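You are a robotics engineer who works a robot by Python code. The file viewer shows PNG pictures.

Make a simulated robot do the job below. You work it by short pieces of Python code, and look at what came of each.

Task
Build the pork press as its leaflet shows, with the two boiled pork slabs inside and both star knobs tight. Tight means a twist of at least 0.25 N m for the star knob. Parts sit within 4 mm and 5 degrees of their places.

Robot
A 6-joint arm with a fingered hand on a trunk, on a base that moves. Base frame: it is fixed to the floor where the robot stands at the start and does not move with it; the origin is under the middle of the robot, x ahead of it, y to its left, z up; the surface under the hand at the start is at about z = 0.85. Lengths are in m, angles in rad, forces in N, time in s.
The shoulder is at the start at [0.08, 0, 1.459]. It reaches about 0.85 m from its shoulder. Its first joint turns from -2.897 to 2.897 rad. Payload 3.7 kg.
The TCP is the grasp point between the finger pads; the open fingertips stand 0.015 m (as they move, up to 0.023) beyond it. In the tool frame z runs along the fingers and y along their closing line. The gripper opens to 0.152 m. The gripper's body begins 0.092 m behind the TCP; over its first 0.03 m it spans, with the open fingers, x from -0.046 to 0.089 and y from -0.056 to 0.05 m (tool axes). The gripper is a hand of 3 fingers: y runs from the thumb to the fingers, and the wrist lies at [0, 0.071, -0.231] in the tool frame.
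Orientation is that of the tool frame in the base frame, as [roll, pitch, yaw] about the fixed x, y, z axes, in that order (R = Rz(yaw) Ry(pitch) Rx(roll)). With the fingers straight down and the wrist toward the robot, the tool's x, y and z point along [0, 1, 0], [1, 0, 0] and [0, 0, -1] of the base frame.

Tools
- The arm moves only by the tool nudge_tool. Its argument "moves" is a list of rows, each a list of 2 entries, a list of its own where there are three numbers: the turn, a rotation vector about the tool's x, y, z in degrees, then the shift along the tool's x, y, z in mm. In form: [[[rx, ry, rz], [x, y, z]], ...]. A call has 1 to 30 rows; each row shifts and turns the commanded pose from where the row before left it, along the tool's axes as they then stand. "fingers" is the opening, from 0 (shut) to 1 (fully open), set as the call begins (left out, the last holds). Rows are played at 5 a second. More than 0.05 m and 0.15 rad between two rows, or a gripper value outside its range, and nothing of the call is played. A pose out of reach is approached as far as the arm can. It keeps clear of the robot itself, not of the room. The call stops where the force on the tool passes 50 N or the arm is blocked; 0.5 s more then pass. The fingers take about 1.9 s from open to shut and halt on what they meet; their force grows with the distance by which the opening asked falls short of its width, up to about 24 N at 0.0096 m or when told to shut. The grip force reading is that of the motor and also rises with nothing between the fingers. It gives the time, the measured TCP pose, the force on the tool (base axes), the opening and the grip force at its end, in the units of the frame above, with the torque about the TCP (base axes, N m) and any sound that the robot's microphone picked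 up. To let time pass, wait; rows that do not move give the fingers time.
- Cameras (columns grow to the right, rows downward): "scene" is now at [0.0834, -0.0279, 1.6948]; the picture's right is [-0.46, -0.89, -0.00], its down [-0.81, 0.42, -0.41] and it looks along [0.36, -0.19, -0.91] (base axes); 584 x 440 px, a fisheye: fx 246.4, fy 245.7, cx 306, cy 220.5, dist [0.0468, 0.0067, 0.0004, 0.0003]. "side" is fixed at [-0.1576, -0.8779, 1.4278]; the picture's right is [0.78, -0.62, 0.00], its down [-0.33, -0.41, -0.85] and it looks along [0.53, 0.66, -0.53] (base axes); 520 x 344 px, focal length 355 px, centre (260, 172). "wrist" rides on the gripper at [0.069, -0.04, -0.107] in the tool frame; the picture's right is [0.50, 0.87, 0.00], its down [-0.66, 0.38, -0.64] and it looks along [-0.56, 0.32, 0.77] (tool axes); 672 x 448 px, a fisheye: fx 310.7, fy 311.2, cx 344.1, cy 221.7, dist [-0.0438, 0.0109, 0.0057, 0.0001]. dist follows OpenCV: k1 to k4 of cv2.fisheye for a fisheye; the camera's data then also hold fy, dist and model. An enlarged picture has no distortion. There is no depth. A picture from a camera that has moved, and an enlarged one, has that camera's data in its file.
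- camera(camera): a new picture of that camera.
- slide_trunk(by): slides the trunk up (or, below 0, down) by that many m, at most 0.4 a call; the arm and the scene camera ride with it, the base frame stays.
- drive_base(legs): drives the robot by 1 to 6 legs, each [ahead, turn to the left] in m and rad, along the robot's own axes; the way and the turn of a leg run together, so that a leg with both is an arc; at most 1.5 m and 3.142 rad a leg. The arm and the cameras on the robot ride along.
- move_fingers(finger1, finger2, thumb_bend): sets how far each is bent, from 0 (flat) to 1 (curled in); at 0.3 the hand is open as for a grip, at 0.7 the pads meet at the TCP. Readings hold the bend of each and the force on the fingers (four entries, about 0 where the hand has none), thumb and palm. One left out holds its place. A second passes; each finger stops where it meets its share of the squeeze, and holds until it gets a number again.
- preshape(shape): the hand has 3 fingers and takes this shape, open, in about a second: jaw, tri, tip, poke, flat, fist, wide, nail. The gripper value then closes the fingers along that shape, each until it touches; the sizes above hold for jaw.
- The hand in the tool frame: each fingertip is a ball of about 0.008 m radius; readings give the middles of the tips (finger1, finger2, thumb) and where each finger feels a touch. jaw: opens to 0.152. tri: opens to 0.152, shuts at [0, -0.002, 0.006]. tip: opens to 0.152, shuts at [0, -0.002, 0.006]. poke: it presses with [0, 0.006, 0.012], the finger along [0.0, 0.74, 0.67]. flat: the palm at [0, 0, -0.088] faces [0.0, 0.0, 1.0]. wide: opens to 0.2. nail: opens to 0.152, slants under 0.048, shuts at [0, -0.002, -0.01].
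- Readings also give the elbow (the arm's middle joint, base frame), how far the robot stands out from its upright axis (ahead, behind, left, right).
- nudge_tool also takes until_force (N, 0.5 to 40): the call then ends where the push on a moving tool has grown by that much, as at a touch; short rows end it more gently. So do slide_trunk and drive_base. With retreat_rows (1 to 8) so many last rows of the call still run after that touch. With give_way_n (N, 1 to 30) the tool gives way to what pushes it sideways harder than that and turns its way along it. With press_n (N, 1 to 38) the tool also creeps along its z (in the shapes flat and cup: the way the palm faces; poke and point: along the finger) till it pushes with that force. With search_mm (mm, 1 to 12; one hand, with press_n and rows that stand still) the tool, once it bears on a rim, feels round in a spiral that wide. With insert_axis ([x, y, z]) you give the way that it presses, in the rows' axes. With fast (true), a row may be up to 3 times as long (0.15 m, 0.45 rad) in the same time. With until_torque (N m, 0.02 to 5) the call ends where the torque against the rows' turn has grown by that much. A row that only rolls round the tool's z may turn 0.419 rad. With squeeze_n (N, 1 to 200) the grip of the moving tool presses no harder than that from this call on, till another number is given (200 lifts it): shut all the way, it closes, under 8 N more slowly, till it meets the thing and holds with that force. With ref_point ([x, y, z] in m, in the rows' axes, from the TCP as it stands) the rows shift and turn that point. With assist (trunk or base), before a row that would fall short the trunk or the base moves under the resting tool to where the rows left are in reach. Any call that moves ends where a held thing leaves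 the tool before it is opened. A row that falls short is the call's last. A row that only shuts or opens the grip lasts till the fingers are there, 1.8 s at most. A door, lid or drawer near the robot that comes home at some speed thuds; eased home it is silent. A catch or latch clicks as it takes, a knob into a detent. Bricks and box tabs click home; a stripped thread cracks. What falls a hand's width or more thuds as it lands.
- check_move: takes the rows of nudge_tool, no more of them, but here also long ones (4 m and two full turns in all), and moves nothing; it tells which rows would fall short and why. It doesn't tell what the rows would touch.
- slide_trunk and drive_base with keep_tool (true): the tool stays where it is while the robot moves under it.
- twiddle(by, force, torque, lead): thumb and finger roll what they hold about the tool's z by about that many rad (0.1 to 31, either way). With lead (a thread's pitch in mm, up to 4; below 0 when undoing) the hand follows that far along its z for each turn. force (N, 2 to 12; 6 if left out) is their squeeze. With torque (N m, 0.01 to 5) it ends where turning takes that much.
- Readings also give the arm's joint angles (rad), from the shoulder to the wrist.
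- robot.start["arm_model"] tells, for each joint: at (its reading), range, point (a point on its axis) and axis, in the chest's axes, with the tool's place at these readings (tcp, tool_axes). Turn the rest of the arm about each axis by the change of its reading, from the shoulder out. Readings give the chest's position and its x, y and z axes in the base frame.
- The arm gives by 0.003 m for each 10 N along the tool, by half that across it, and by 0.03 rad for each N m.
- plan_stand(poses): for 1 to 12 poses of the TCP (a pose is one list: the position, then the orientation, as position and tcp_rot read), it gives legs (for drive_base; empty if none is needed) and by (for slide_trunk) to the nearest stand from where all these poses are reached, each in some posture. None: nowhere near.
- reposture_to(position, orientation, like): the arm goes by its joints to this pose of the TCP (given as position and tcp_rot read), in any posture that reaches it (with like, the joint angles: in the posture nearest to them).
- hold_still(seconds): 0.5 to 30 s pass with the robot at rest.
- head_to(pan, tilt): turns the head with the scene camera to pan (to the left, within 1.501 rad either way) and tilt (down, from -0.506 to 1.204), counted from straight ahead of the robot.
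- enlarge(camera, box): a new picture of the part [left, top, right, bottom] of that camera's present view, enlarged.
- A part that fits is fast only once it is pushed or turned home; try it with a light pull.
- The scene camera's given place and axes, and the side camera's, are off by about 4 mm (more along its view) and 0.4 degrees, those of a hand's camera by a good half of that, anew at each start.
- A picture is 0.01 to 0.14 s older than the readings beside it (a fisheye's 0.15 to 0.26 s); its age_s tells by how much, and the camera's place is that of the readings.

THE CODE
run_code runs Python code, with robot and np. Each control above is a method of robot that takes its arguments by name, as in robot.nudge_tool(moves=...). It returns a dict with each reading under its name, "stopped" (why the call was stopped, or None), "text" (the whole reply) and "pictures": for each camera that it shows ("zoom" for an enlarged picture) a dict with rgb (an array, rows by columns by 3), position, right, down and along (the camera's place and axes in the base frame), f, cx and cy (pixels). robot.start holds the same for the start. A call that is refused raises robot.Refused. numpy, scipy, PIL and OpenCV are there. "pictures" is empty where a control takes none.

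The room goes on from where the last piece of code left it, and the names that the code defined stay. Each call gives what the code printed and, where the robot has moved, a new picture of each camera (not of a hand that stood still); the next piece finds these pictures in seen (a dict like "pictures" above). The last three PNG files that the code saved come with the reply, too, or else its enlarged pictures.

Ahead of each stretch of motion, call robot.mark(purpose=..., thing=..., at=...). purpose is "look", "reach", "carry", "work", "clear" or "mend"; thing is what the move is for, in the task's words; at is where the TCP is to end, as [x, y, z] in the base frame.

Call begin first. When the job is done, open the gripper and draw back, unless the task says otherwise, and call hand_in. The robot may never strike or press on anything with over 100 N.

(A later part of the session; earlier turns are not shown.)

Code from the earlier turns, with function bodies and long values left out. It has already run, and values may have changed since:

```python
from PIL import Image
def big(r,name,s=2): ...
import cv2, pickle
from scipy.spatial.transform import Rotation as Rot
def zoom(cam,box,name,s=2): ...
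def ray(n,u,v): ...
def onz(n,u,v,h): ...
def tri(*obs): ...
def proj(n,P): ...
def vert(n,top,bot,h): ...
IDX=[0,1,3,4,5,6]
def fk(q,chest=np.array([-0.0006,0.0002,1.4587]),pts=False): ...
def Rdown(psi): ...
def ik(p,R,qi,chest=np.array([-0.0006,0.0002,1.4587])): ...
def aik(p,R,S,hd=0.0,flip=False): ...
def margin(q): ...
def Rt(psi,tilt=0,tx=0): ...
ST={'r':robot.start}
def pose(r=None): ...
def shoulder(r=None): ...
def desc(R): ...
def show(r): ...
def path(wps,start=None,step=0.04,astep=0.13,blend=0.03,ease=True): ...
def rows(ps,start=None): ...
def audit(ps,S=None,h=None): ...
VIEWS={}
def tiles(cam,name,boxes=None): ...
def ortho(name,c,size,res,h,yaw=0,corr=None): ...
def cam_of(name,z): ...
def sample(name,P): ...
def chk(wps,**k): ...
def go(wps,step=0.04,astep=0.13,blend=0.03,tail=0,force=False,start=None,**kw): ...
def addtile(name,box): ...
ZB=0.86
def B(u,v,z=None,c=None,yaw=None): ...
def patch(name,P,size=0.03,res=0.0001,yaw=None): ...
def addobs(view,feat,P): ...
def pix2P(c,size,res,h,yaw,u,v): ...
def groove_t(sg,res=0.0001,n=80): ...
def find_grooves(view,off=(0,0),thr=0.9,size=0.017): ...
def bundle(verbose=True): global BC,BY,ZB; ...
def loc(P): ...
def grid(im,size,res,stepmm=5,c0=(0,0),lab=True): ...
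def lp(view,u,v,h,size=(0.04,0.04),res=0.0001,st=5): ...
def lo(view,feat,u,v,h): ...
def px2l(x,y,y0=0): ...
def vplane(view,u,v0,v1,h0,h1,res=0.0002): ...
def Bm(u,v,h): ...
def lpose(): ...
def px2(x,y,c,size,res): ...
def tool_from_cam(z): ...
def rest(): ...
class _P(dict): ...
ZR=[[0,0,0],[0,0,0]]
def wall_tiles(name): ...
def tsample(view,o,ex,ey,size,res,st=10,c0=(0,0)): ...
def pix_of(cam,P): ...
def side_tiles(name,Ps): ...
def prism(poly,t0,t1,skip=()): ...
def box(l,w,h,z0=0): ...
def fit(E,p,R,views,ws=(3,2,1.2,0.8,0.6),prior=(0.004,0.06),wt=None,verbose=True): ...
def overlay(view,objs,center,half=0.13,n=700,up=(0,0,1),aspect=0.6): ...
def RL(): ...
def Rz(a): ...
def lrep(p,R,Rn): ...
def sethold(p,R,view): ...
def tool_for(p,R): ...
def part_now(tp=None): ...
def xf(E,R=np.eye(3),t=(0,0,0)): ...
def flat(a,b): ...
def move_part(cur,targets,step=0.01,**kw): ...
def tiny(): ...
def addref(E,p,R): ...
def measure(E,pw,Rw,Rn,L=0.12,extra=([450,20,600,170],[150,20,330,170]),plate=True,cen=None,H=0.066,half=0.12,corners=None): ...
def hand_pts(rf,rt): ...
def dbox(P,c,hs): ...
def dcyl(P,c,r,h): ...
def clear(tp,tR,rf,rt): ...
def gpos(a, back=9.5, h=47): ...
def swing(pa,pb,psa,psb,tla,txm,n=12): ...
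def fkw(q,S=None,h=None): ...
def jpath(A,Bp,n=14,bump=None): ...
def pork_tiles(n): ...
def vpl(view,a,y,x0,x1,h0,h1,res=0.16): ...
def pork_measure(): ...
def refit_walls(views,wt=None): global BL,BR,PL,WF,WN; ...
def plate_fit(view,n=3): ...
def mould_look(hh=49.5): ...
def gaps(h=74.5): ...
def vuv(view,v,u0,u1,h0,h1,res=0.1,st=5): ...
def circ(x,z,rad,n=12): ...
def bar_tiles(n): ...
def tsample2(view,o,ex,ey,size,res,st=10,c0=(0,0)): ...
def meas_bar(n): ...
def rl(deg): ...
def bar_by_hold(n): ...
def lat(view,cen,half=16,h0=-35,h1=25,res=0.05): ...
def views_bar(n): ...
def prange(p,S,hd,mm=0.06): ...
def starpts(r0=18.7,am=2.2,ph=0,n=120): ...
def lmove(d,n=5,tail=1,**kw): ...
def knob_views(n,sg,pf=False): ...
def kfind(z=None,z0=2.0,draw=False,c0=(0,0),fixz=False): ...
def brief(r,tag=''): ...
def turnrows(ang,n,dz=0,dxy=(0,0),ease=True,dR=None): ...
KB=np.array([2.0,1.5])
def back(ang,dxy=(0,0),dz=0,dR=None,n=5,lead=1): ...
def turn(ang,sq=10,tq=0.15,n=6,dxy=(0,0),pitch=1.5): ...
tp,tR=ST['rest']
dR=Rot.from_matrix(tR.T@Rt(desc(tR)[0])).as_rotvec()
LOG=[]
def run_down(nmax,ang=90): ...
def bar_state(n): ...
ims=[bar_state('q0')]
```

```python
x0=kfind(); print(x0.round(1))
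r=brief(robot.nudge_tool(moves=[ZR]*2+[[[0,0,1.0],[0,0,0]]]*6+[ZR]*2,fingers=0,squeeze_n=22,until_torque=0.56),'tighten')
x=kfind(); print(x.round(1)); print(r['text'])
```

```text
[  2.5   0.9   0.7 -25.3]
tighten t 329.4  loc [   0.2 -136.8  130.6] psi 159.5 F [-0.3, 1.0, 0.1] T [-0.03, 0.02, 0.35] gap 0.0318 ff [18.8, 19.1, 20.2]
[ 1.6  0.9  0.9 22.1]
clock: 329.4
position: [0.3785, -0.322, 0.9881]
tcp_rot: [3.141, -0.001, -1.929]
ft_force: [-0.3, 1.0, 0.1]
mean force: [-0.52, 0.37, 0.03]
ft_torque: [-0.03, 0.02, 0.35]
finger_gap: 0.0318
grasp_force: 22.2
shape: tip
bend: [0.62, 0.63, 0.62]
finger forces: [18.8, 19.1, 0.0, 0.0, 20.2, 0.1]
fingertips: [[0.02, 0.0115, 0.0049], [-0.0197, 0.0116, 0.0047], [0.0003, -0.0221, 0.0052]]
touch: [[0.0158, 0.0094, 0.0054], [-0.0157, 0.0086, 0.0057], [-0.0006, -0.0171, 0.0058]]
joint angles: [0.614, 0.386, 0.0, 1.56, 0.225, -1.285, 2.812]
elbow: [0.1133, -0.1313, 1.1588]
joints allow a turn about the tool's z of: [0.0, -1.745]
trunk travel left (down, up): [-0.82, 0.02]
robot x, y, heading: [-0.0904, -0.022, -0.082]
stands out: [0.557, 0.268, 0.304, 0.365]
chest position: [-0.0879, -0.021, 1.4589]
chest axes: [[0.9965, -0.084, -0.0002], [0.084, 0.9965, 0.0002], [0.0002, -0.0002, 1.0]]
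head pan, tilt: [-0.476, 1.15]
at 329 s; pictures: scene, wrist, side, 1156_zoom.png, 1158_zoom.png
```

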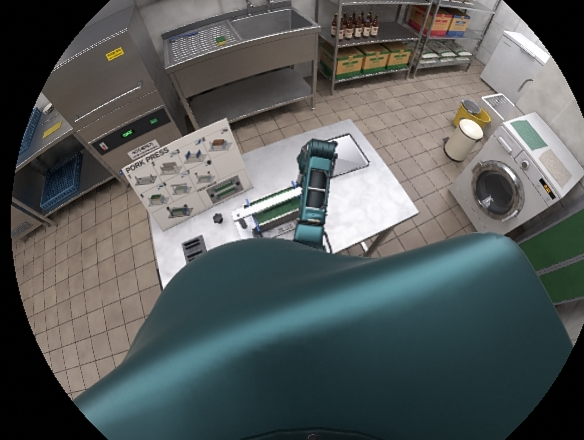

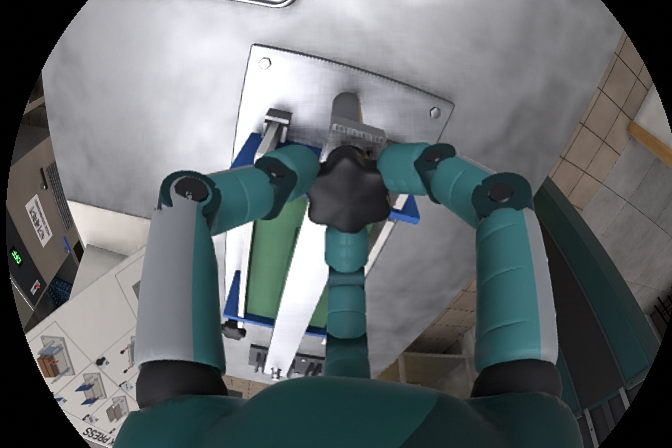

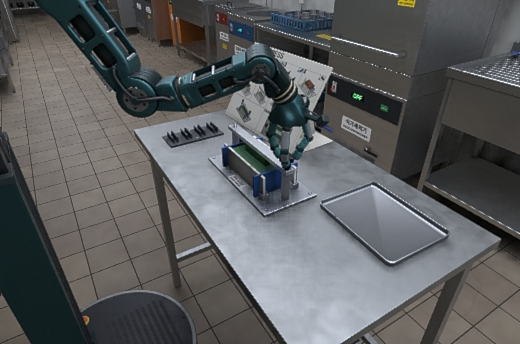

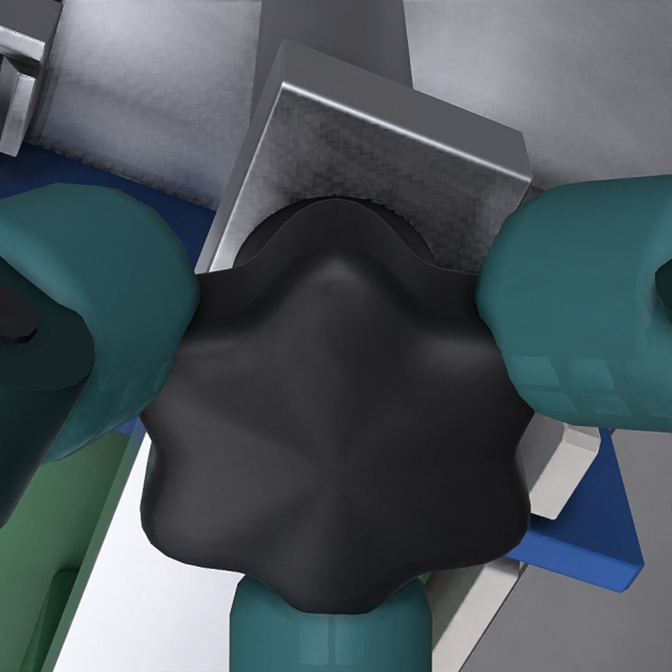

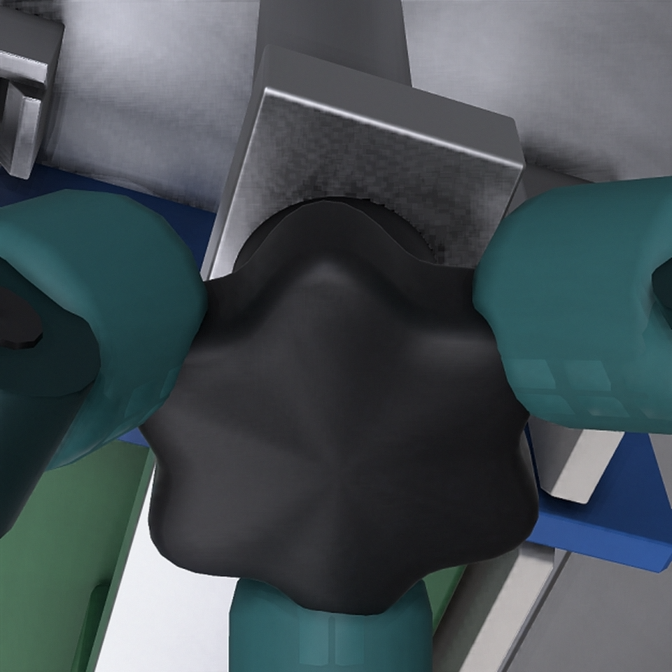

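```python
r=brief(robot.nudge_tool(moves=[[[0,0,0.8],[0,0,0]]]*3+[ZR]*2,until_torque=0.14),'tighten')
z=robot.enlarge(camera='wrist',box=[280,110,415,245])['pictures']['zoom']; Image.fromarray(z['rgb']).save('a.png')
# left knob, from the pictures at hand
tiles('scene','h9',[[195,195,245,245],[150,130,300,280]])
ims=[lp(v,50,215,22,size=(0.12,0.12),res=0.0003,st=10) for v in ('h9','k4','k5','b11','w2','w5')]
Image.fromarray(np.vstack([np.hstack(ims[:3]),np.hstack(ims[3:])])).save('o.png')
```

```text
tighten t 331.3  loc [   0.2 -136.8  130.5] psi 157.2 F [-1.9, -0.3, -0.1] T [0.02, 0.01, 0.42] gap 0.0318 ff [19.5, 19.8, 20.6]
h9 2 tiles 3.5s
at 331 s; pictures: scene, wrist, side, a.png, o.png
```

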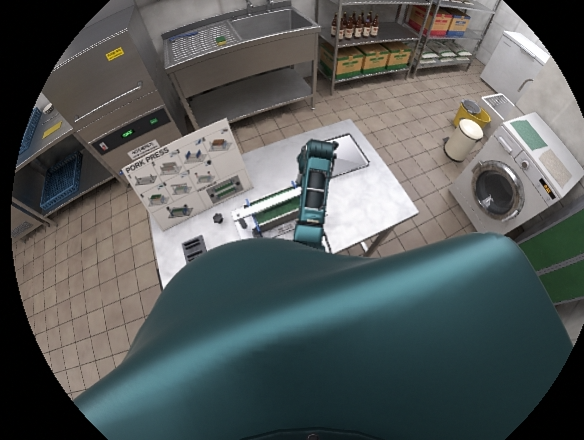

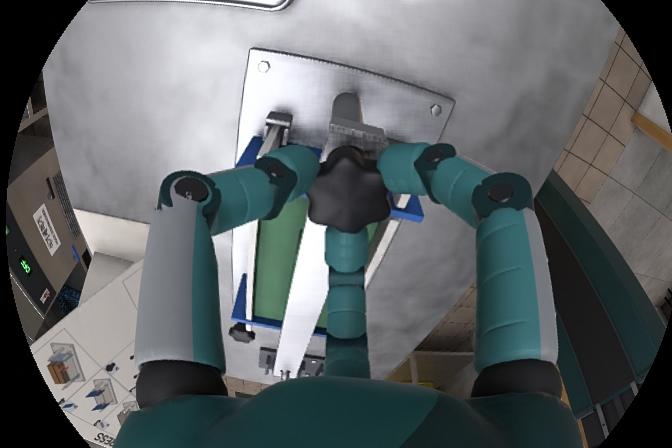

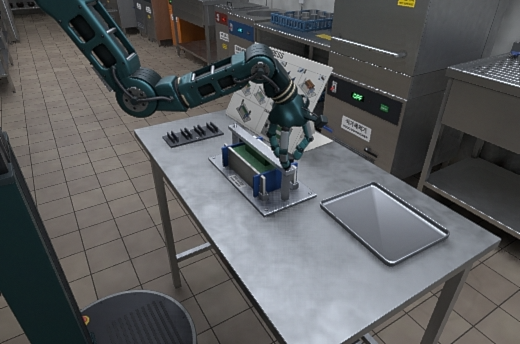

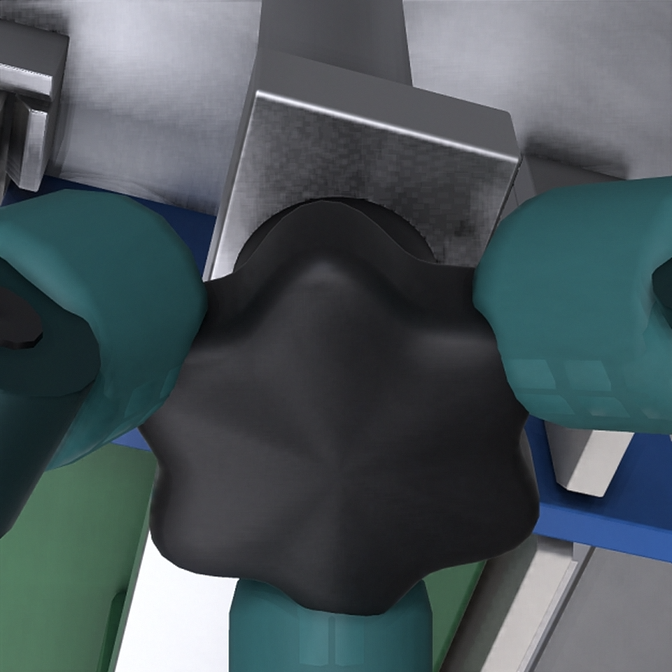

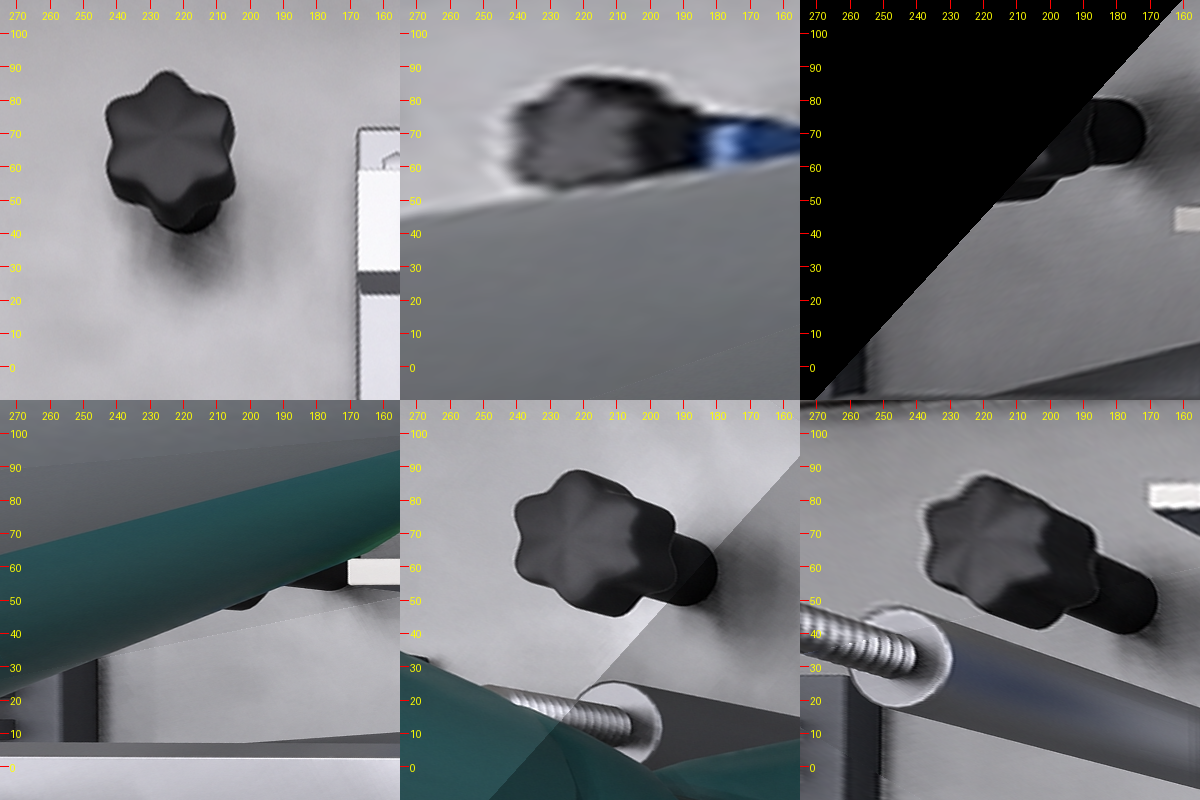

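```python
Image.fromarray(lp('h9',90,200,-8,size=(0.36,0.3),res=0.0004,st=20)).save('o.png')
def ray(cam,uv):
    z=seen[cam]; 
    if cam=='side': d=np.array([(uv[0]-z['cx'])/z['f'],(uv[1]-z['cy'])/z['f'],1.])
    else:
        K=np.array([[z['f'],0,z['cx']],[0,z.get('fy',z['f']),z['cy']],[0,0,1.]]); d=np.r_[cv2.fisheye.undistortPoints(np.array([[uv]],float),K,np.array(z['dist'],float)).ravel(),1]
    R=np.column_stack([z['right'],z['down'],z['along']]); d=R@d; return np.array(z['position']),d/np.linalg.norm(d)
def tri(rs):
    A=sum(np.eye(3)-np.outer(d,d) for p,d in rs); b=sum((np.eye(3)-np.outer(d,d))@p for p,d in rs); return np.linalg.solve(A,b)
print('leaflet top right',loc(tri([ray('side',(332.5,67.5)),ray('scene',(229.5,119))])).round())
print('leaflet top left',loc(tri([ray('side',(255.5,43)),ray('scene',(123,164))])).round())
p,d=ray('side',(292,155)); print('bottom right',loc(p+d*(0.8495-p[2])/d[2]).round())
S,hd=shoulder(); KL=np.array([68.,222.])
for z in (1.459,1.44,1.42):
    for h in (80,25):
        q=aik(Bm(*KL,h),Rt(204),np.r_[S[:2],z],hd); print(z,h,None if q is None else q[IDX].round(2))
p=Bm(*KL,25); print(p,np.hypot(*(p-S)[:2]),np.degrees(np.arctan2(p[1]-S[1],p[0]-S[0])))
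```

```text
leaflet top right [279.  46. 269.]
leaflet top left [262. 454. 277.]
bottom right [170.  73.  -8.]
1.459 80 [-0.14  0.42  1.3   0.26 -1.08  2.73]
1.459 25 [-0.14  0.44  1.07  0.31 -0.86  2.66]
1.44 80 [-0.14  0.43  1.37  0.25 -1.14  2.75]
1.44 25 [-0.14  0.43  1.16  0.29 -0.94  2.69]
1.42 80 [-0.14  0.43  1.43  0.25 -1.21  2.77]
1.42 25 [-0.14  0.42  1.24  0.27 -1.02  2.71]
[0.4916 0.0253 0.8825] 0.5026306581944411 6.031120318855606
at 331 s; pictures: o.png
```

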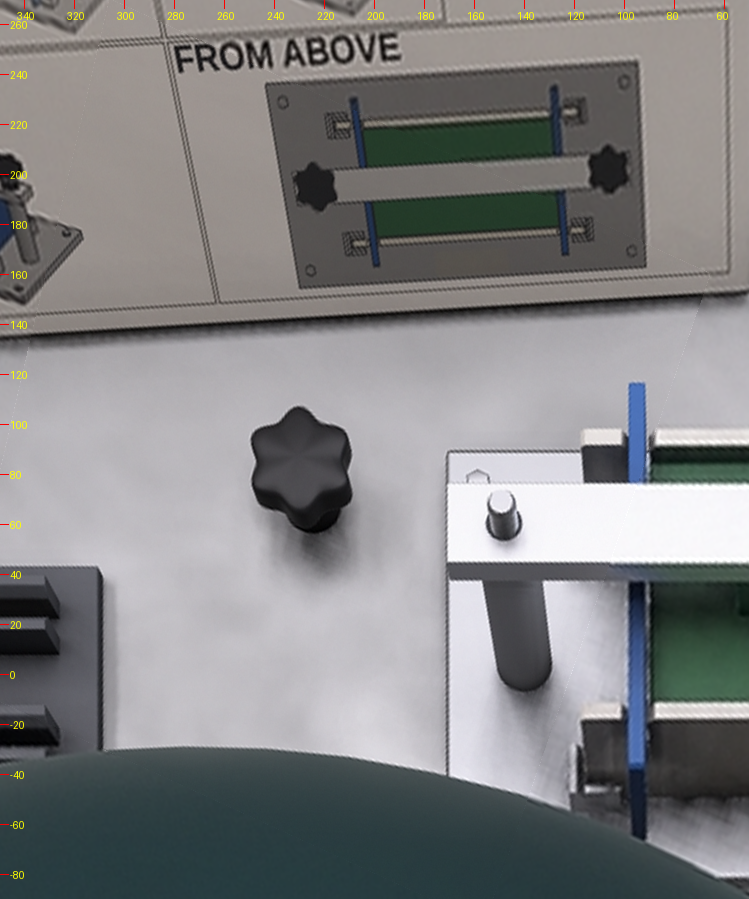

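```python
robot.mark(purpose='clear',thing='star knob',at=Bm(0,-138,165).tolist())
r=show(robot.nudge_tool(moves=[ZR],fingers=0.40))
tp,tR=rest(); S,hd=shoulder()
def relpose(u,v,h,rel):
    p=Bm(u,v,h); return p,Rt(np.degrees(np.arctan2(p[1]-S[1],p[0]-S[0]))+180+rel)
wp=[(tp+[0,0,0.034],Rt(159)),relpose(15,-60,172,20),relpose(45,110,165,20),relpose(62,198,138,19),(Bm(*KL,72),Rt(203.7))]
audit(path(wp,start=(tp,tR),step=0.034,blend=0.02))
robot.mark(purpose='reach',thing='star knob',at=Bm(*KL,25).tolist())
r=go(wp,start=(tp,tR),step=0.034,blend=0.02)
tp,tR=rest()
z=robot.enlarge(camera='wrist',box=[290,90,405,205])['pictures']['zoom']
x,o=kfind(z,z0=loc(tp)[2]-23.5,draw=True,fixz=True,c0=(2,1)); print(x.round(1)); Image.fromarray(o).save('o.png')
```

```text
t 332.7 stop None p [ 0.378  -0.3219  0.9905] psi 156.55 tilt [0.15 0.11 0.  ] F [0.3, 0.3, 0.6] T [0.0, 0.01, 0.01] gap 0.06 grip 0.1
   q [0.606, 0.38, 0.0, 1.571, 0.187, -1.274, 2.869] chest [-0.0881, -0.0209, 1.4589] ff [0.1, 0.1, 0.0, 0.0, 0.1, 0.0] tips [[0.0326, 0.0191, 0.0065], [-0.0333, 0.0186, 0.0057], [0.0001, -0.0399, 0.0058]]
   rest local [  -2.2 -138.   132.2] dpsi -16.11 tilt [0.2 0.  0. ]
[ 0.376 -0.323  1.006] 158 [ 0.62  0.4   1.61  0.2  -1.33  2.85] 0.15
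[ 0.381 -0.309  1.024] 161 [ 0.59  0.41  1.67  0.23 -1.41  2.83] 0.17
[ 0.392 -0.279  1.027] 166 [ 0.54  0.39  1.71  0.24 -1.44  2.81] 0.19
[ 0.402 -0.249  1.029] 171 [ 0.47  0.38  1.73  0.26 -1.46  2.79] 0.21
[ 0.412 -0.218  1.028] 176 [ 0.41  0.36  1.75  0.26 -1.47  2.79] 0.21
[ 0.422 -0.188  1.027] 180 [ 0.34  0.36  1.76  0.26 -1.47  2.79] 0.21
[ 0.431 -0.157  1.026] -176 [ 0.27  0.35  1.76  0.26 -1.46  2.79] 0.21
[ 0.441 -0.126  1.024] -172 [ 0.2   0.36  1.75  0.26 -1.46  2.79] 0.21
[ 0.451 -0.095  1.023] -168 [ 0.13  0.36  1.73  0.26 -1.44  2.79] 0.21
[ 0.46  -0.065  1.017] -165 [ 0.06  0.37  1.69  0.26 -1.41  2.78] 0.22
[ 0.47  -0.036  1.008] -162 [-0.01  0.39  1.63  0.25 -1.37  2.78] 0.22
[ 0.479 -0.008  0.997] -159 [-0.07  0.41  1.56  0.25 -1.31  2.77] 0.23
[0.485 0.009 0.975] -157 [-0.1   0.41  1.46  0.25 -1.22  2.76] 0.24
[0.49  0.02  0.945] -157 [-0.13  0.42  1.34  0.26 -1.11  2.74] 0.26
[0.492 0.025 0.93 ] -156 [-0.14  0.42  1.27  0.26 -1.05  2.73] 0.27
t 336.3 stop None p [0.4962 0.0254 0.9294] psi -156.52 tilt [ 0.09 -0.06 -0.  ] F [0.1, 1.0, 0.8] T [-0.01, -0.03, -0.01] gap 0.0604 grip 0.0
   q [-0.141, 0.435, 0.0, 1.25, 0.262, -1.03, 2.731] chest [-0.0881, -0.0208, 1.4589] ff [0.0, 0.0, 0.0, 0.0, 0.0, 0.0] tips [[0.0326, 0.0191, 0.0065], [-0.0333, 0.0186, 0.0057], [0.0001, -0.0399, 0.0058]]
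   err mm [ 4.6  0.1 -0.1] deg [ 0.09 -0.06 -0.22] rows 15
   rest local [ 71.6 222.6  72.4] dpsi 30.75 tilt [0.13 0.04 0.  ]
[ 0.   5.4 49.  -0. ]
at 336 s; pictures: scene, wrist, side, o.png
```

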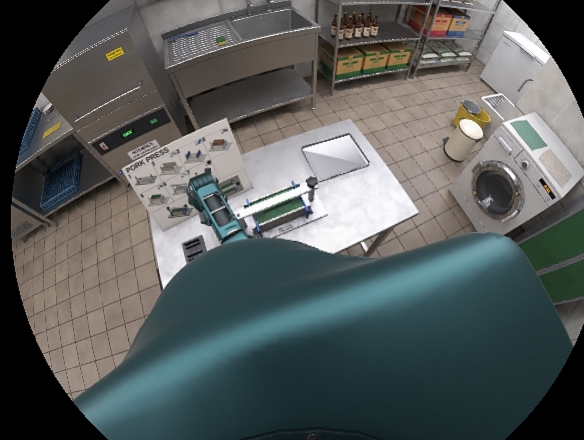

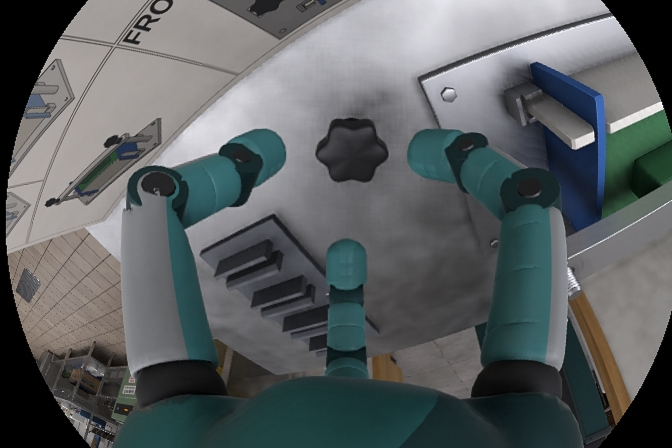

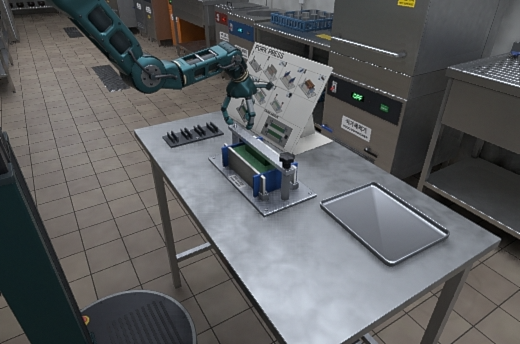

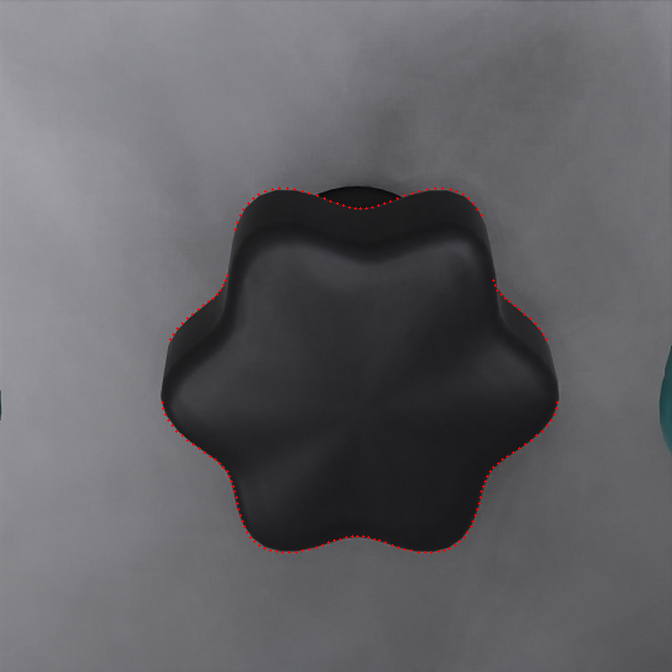

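```python
p1=tp+tR@np.array([-0.7,3.8,22])/1000; p2=tp+tR@np.array([-0.7,3.8,47])/1000
r=go([(p1,Rt(203.5)),(p2,Rt(203.5))],start=(tp,tR),step=0.008,blend=0.005)
rest(); x,o=kfind(draw=True,c0=KB); print((x[:2]-KB).round(1),x[2:].round(1)); Image.fromarray(o).save('o.png')
```

```text
t 338.0 stop None p [0.4913 0.0252 0.8836] psi -156.52 tilt [ 0.09 -0.06 -0.  ] F [0.8, -0.5, -0.5] T [-0.03, 0.04, -0.01] gap 0.0604 grip 0.0
   q [-0.141, 0.436, 0.0, 1.073, 0.297, -0.862, 2.672] chest [-0.0879, -0.0207, 1.4589] ff [0.0, 0.1, 0.0, 0.0, 0.0, 0.0] tips [[0.0326, 0.0191, 0.0065], [-0.0333, 0.0186, 0.0057], [0.0001, -0.0399, 0.0058]]
   err mm [-0.2  0.6  0.6] deg [ 0.09 -0.06 -0.02] rows 7
   rest local [ 67.  220.4  25.7] dpsi 30.88 tilt [ 0.06 -0.04 -0.  ]
[-0.7 -0.5] [5.8 0.1]
at 338 s; pictures: scene, wrist, side, o.png
```

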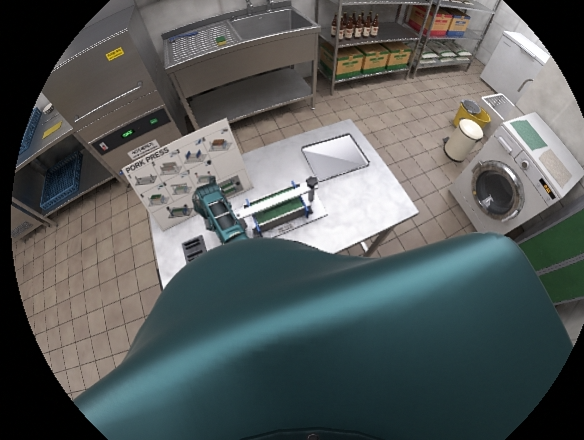

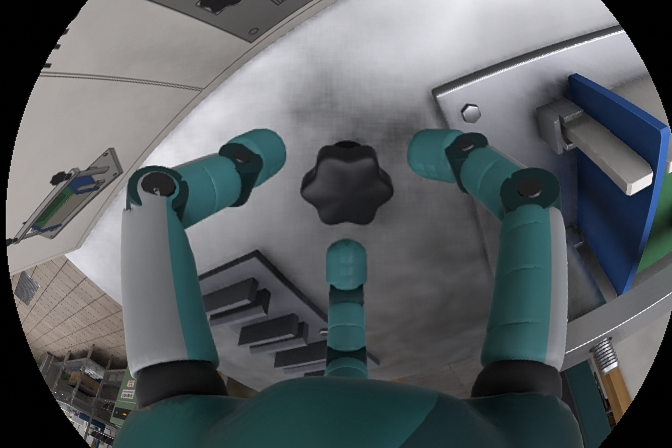

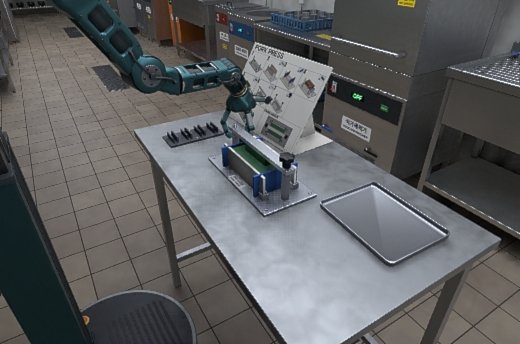

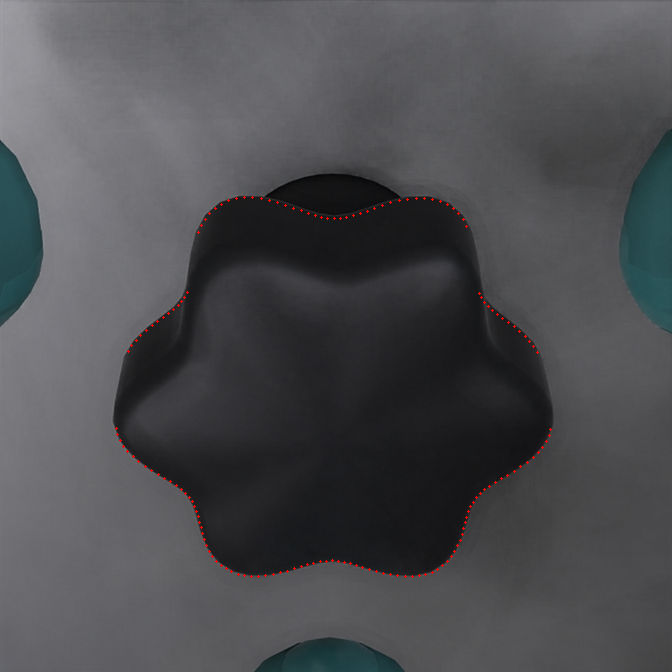

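```python
r=brief(robot.nudge_tool(moves=[[[0,0,0],[-0.3,-0.2,2.0]]]*2+[ZR]*2,fingers=0,squeeze_n=6))
r=brief(robot.nudge_tool(moves=[ZR]*2,fingers=0,squeeze_n=16))
rest(); x,o=kfind(draw=True,c0=KB); print((x[:2]-KB).round(1),x[2:].round(1)); Image.fromarray(o).save('o.png')
S,hd=shoulder()
for d in (0,0.04,0.06,0.07):
    S2=S-d*np.array([np.cos(hd),np.sin(hd),0])
    for z in (1.459,1.474): print(d,z,[[y for y in prange(Bm(0,138,h),np.r_[S2[:2],z],hd,0.05) if y[0]>0] for h in (150,138,130)])
```

```text
t 339.8  loc [ 68.8 222.   20.8] psi 203.5 F [0.7, -0.1, -0.3] T [0.02, 0.01, 0.0] gap 0.0361 ff [4.6, 5.2, 4.5]
 t 340.6  loc [ 68.8 221.9  20.3] psi 203.5 F [0.8, -0.8, 0.6] T [0.0, 0.03, -0.03] gap 0.0368 ff [10.1, 9.9, 9.7]
   rest local [ 67.7 221.4  21.3] dpsi 30.81 tilt [0.07 0.02 0.  ]
[-1.4  0.8] [-0.   0.2]
0 1.459 [[(12, 84)], [(12, 87)], [(12, 90)]]
0 1.474 [[(12, 90)], [(12, 93)], [(12, 96)]]
0.04 1.459 [[(12, 93)], [(12, 96)], [(12, 99)]]
0.04 1.474 [[(12, 99)], [(12, 102)], [(12, 105)]]
0.06 1.459 [[(12, 99)], [(12, 102)], [(12, 108)]]
0.06 1.474 [[(12, 105)], [(12, 111)], [(12, 114)]]
0.07 1.459 [[(12, 102)], [(12, 108)], [(12, 111)]]
0.07 1.474 [[(12, 111)], [(12, 117)], [(12, 138)]]
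at 341 s; pictures: scene, wrist, side, o.png
```

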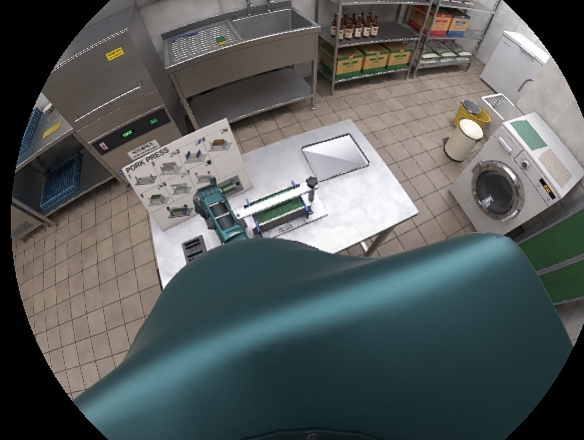

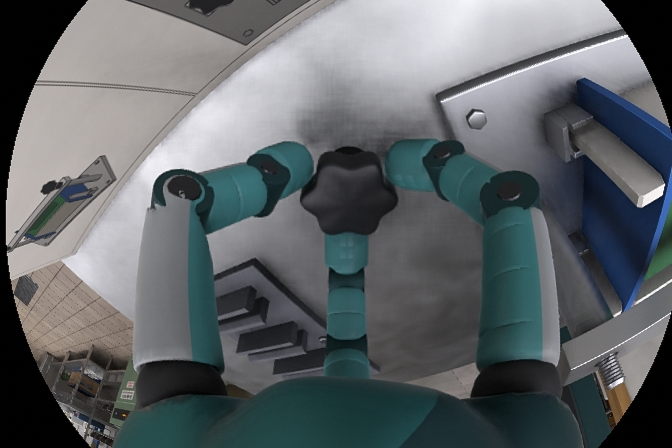

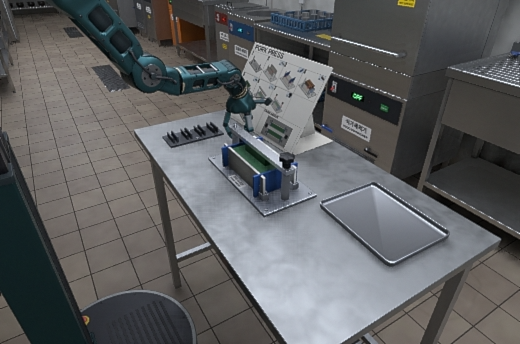

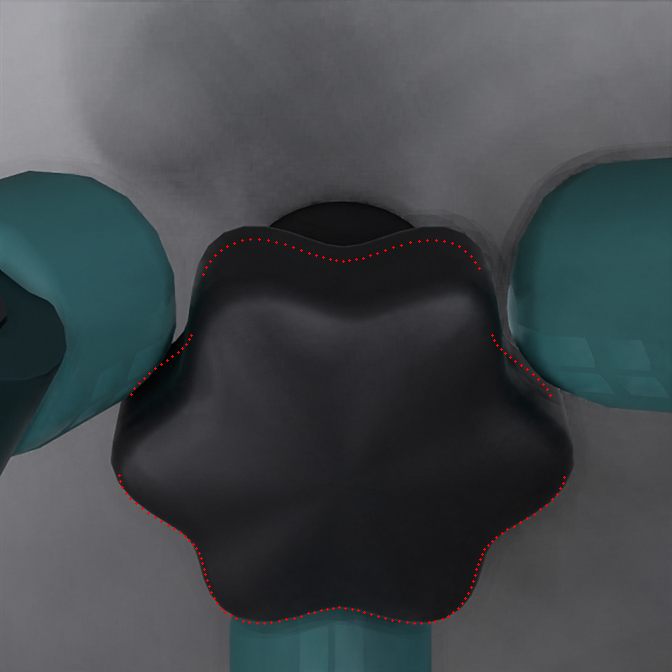

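```python
x,o=kfind(draw=True,c0=KB,z0=-2.5); print((x[:2]-KB).round(1),x[2:].round(1))
robot.mark(purpose='carry',thing='star knob',at=Bm(0,138,135).tolist())
r=brief(robot.slide_trunk(by=0.015)); tp,tR=rest()
r=go([(Bm(67,221,90),Rt(206)),(Bm(62,205,160),Rt(222))],start=(tp,tR),step=0.028,blend=0.02)
r=show(robot.drive_base(legs=[[-0.065,0]])); tp,tR=rest()
S,hd=shoulder(); print(S,hd,[[y for y in prange(Bm(0,138,h),S,hd,0.05) if y[0]>0] for h in (150,138,130)])
tiles('wrist','l1',[[280,125,415,260],[380,20,540,180],[380,160,540,320],[520,40,672,240],[60,0,672,340]])
plate_fit('l1')
c0=np.array(VIEWS['l1']['tiles'][0]['position']); c1,_=cam_of('l1',VIEWS['l1']['tiles'][0]); print('cam corr local',(RL().T@(c1-c0)*1000).round(1))
x,o=kfind(draw=True,c0=KB,z0=-2.5); print((x[:2]-KB).round(1),x[2:].round(1)); Image.fromarray(o).save('o.png')
```

```text
[ 0.5 -0.3] [-2.2  0.1]
 t 341.5  loc [ 68.8 222.5  35.9] psi 203.5 F [0.1, 0.0, -0.2] T [0.0, 0.01, 0.03] gap 0.0371 ff [10.2, 10.0, 9.8]
   rest local [ 67.6 220.5  36.1] dpsi 30.81 tilt [ 0.06 -0.06 -0.  ]
t 343.2 stop None p [0.4861 0.0111 1.0165] psi -137.84 tilt [-0.32  0.   -0.  ] F [-0.9, 0.5, -0.8] T [-0.01, 0.04, 0.02] gap 0.0375 grip 11.7
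   q [-0.07, 0.469, 0.0, 1.48, 0.456, -1.421, 2.447] chest [-0.0876, -0.0222, 1.4728] ff [10.8, 9.4, 0.1, 0.1, 10.0, 0.0] tips [[0.0234, 0.0142, 0.0058], [-0.0217, 0.0121, 0.006], [0.0, -0.0266, 0.0056]]
   err mm [ 2.6  1.9 -1. ] deg [-0.21  0.24  0.16] rows 6
t 344.8 stop None p [0.4186 0.0175 1.0182] psi -137.96 tilt [-0.32  0.11 -0.  ] F [0.2, -0.6, 0.3] T [0.01, 0.03, -0.02] gap 0.038 grip 11.0
   q [-0.07, 0.469, 0.0, 1.48, 0.454, -1.421, 2.449] chest [-0.1557, -0.0161, 1.4721] ff [10.3, 9.0, 0.0, 0.0, 9.7, 0.1] tips [[0.0234, 0.0142, 0.0058], [-0.0217, 0.0121, 0.006], [0.0, -0.0266, 0.0056]]
   rest local [ -3.5 204.8 161. ] dpsi -40.66 tilt [-0.34 -0.03  0.  ]
[-0.076  -0.0227  1.4721] -0.083 [[(12, 108)], [(12, 114)], [(12, 120)]]
l1 5 tiles 9.1s
   fit {'l1': (578, 0.17)}
   part local [-0.2  0.8  0.8] rot about u,v,z [-0.76 -0.09  0.07]
cam corr local [-1.6 -2.   1.4]
[ 0.5 -0.3] [-2.3  0.1]
at 345 s; pictures: scene, wrist, side, o.png
```

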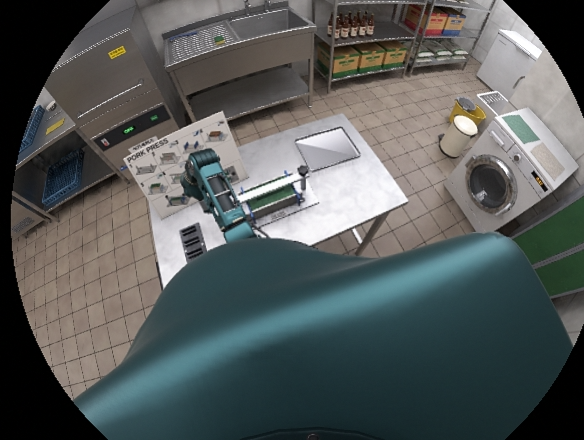

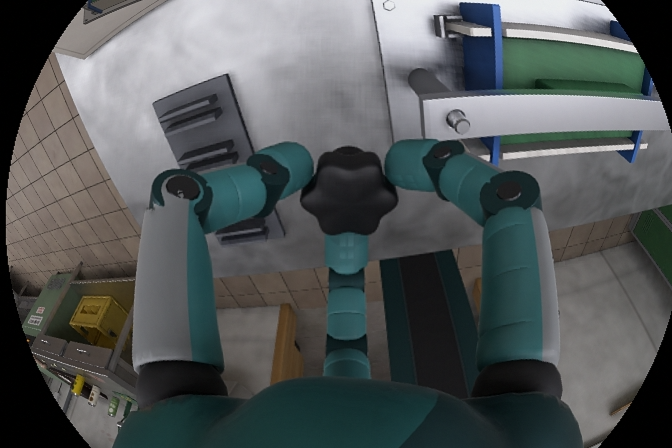

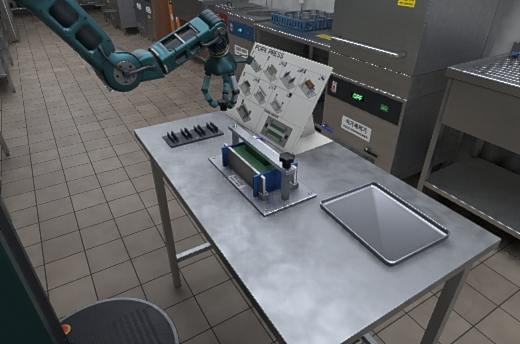

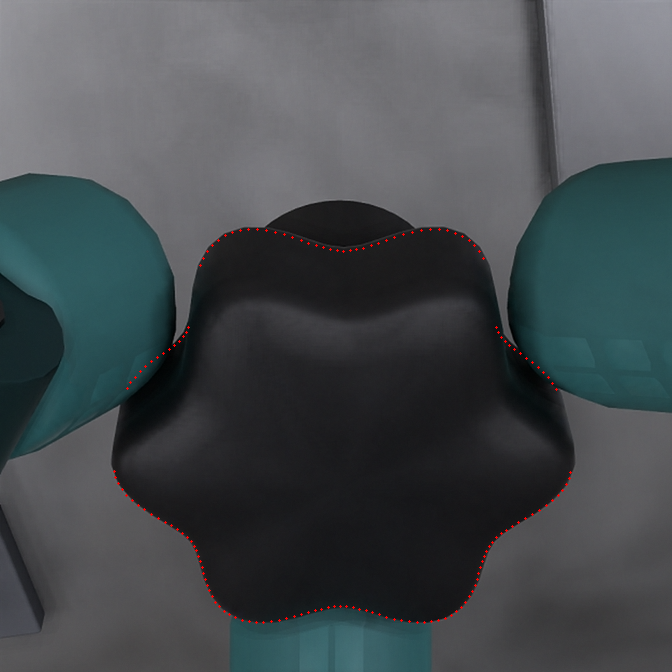

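```python
wp=[(Bm(-1,150,160),Rt(268)),(Bm(-0.5,138.5,152),Rt(279))]
audit(path(wp,start=ST['rest'],step=0.012,astep=0.12)[-3:])
r=go(wp,start=ST['rest'],step=0.012,astep=0.12,blend=0.008,tail=1)
knob_views('l2',1,pf=False)
```

```text
[ 0.414 -0.039  1.015] -90 [ 0.09  0.65  1.15  0.72 -1.85  1.59] 0.16
[ 0.413 -0.046  1.012] -84 [ 0.1   0.68  1.08  0.71 -1.9   1.47] 0.11
[ 0.413 -0.049  1.01 ] -81 [ 0.11  0.69  1.04  0.7  -1.92  1.41] 0.09
t 347.4 stop None p [ 0.414  -0.0483  1.0077] psi -81.06 tilt [-0.03 -0.17  0.  ] F [0.0, 1.1, -0.9] T [0.01, -0.01, 0.01] gap 0.0381 grip 11.0
   q [0.106, 0.686, 0.0, 1.047, 0.698, -1.916, 1.408] chest [-0.152, -0.0171, 1.4718] ff [11.3, 9.2, 0.0, 0.0, 10.0, 0.0] tips [[0.0234, 0.0142, 0.0058], [-0.0217, 0.0121, 0.006], [0.0, -0.0266, 0.0056]]
   err mm [ 1.   0.5 -1.8] deg [-0.06  0.16 -0.06] rows 11
   rest local [ -0.4 137.6 149.2] dpsi 16.27 tilt [-0.04 -0.2   0.  ]
l2 2 tiles 3.8s
l2s 1 tiles 0.7s
ex local [-0.74  0.67  0.  ]
ex local [ 0.89 -0.46  0.  ]
at 347 s; pictures: scene, wrist, side, o.png
```

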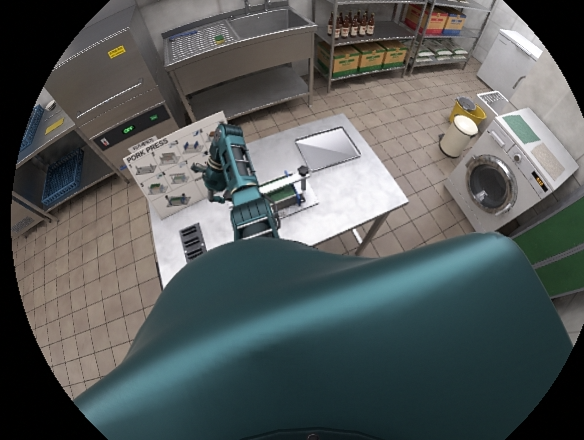

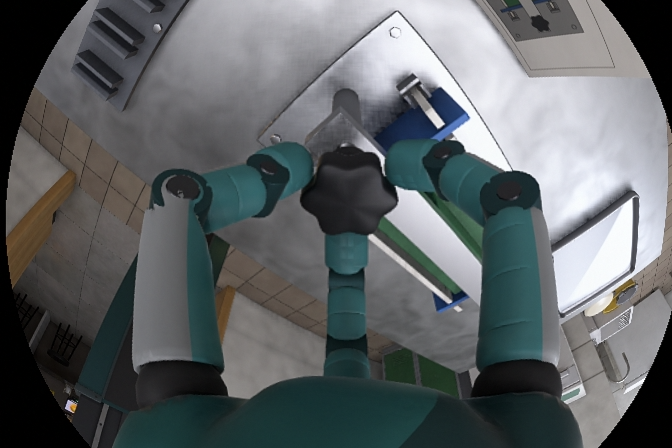

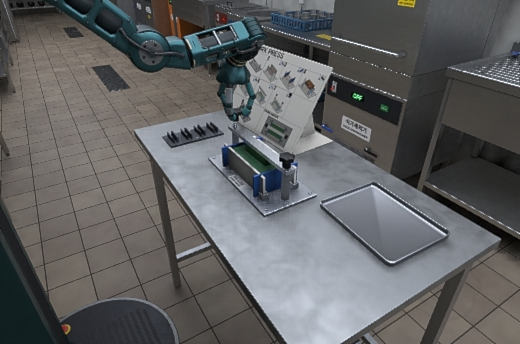

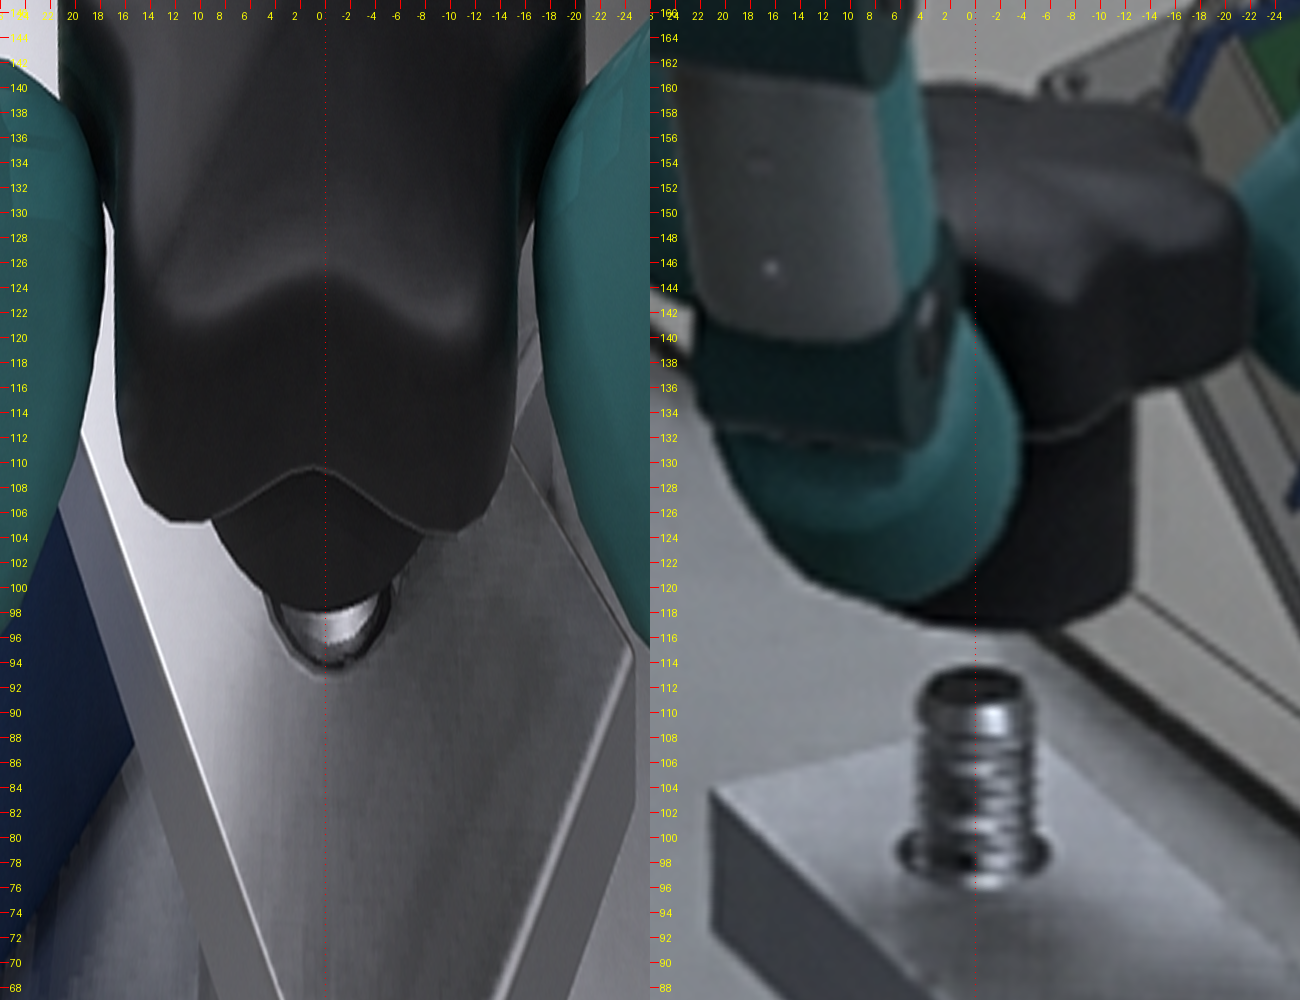

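```python
for b_ in [[200,0,350,150],[200,130,350,280],[350,130,500,280],[350,0,500,150],[60,0,620,340]]: addtile('l2',b_)
def knob_world(n,z0):
    z=VIEWS[n]['tiles'][0]; x=kfind(z,z0=z0,c0=KB); plate_fit(n)
    tp,tR=tool_from_cam(z); P=tp+tR@np.array([x[0],x[1],x[2]])/1000
    c0=np.array(z['position']); Rc0=np.column_stack([z['right'],z['down'],z['along']]); c1,Rc1=cam_of(n,z); D=Rc1@Rc0.T
    Pw=c1+D@(P-c0); print(n,'kfind',x.round(1),'knob top local',loc(Pw).round(1),'cam',loc(c1).round(1)); return Pw,c1
for n,z0,htop in (('k5',1.0,123.6+32),('l2',-2.3,121.7+32)):
    Pw,c1=knob_world(n,z0); d=Pw-c1; print('   at known height',loc(c1+d*(ZB+htop/1000-c1[2])/d[2]).round(1))
Image.fromarray(np.hstack([lat('l2',Bm(0,138,112),half=26,h0=-45,h1=35,res=0.08),lat('k5',Bm(0,-138,112),half=26,h0=-45,h1=35,res=0.08)])).save('o.png')
```

```text
fit {'k5': (485, 0.16)}
   part local [-0.4 -0.3  1.2] rot about u,v,z [ 0.11 -0.12  0.06]
k5 kfind [ 3.   0.9  1.  -2.3] knob top local [   1.  -137.3  153.7] cam [  77.  -119.4  260.9]
   at known height [   2.3 -137.   155.6]
   fit {'l2': (289, 0.15)}
   part local [-1.6 -1.1 -1.3] rot about u,v,z [-0.03  0.96 -0.04]
l2 kfind [ 2.4  1.2 -2.3  0.1] knob top local [ -1.8 137.6 152.5] cam [ 49.1 195.9 257.5]
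   at known height [ -1.2 138.3 153.7]
ex local [-0.76  0.65  0.  ]
ex local [-0.23  0.97  0.  ]
at 347 s; pictures: o.png
```

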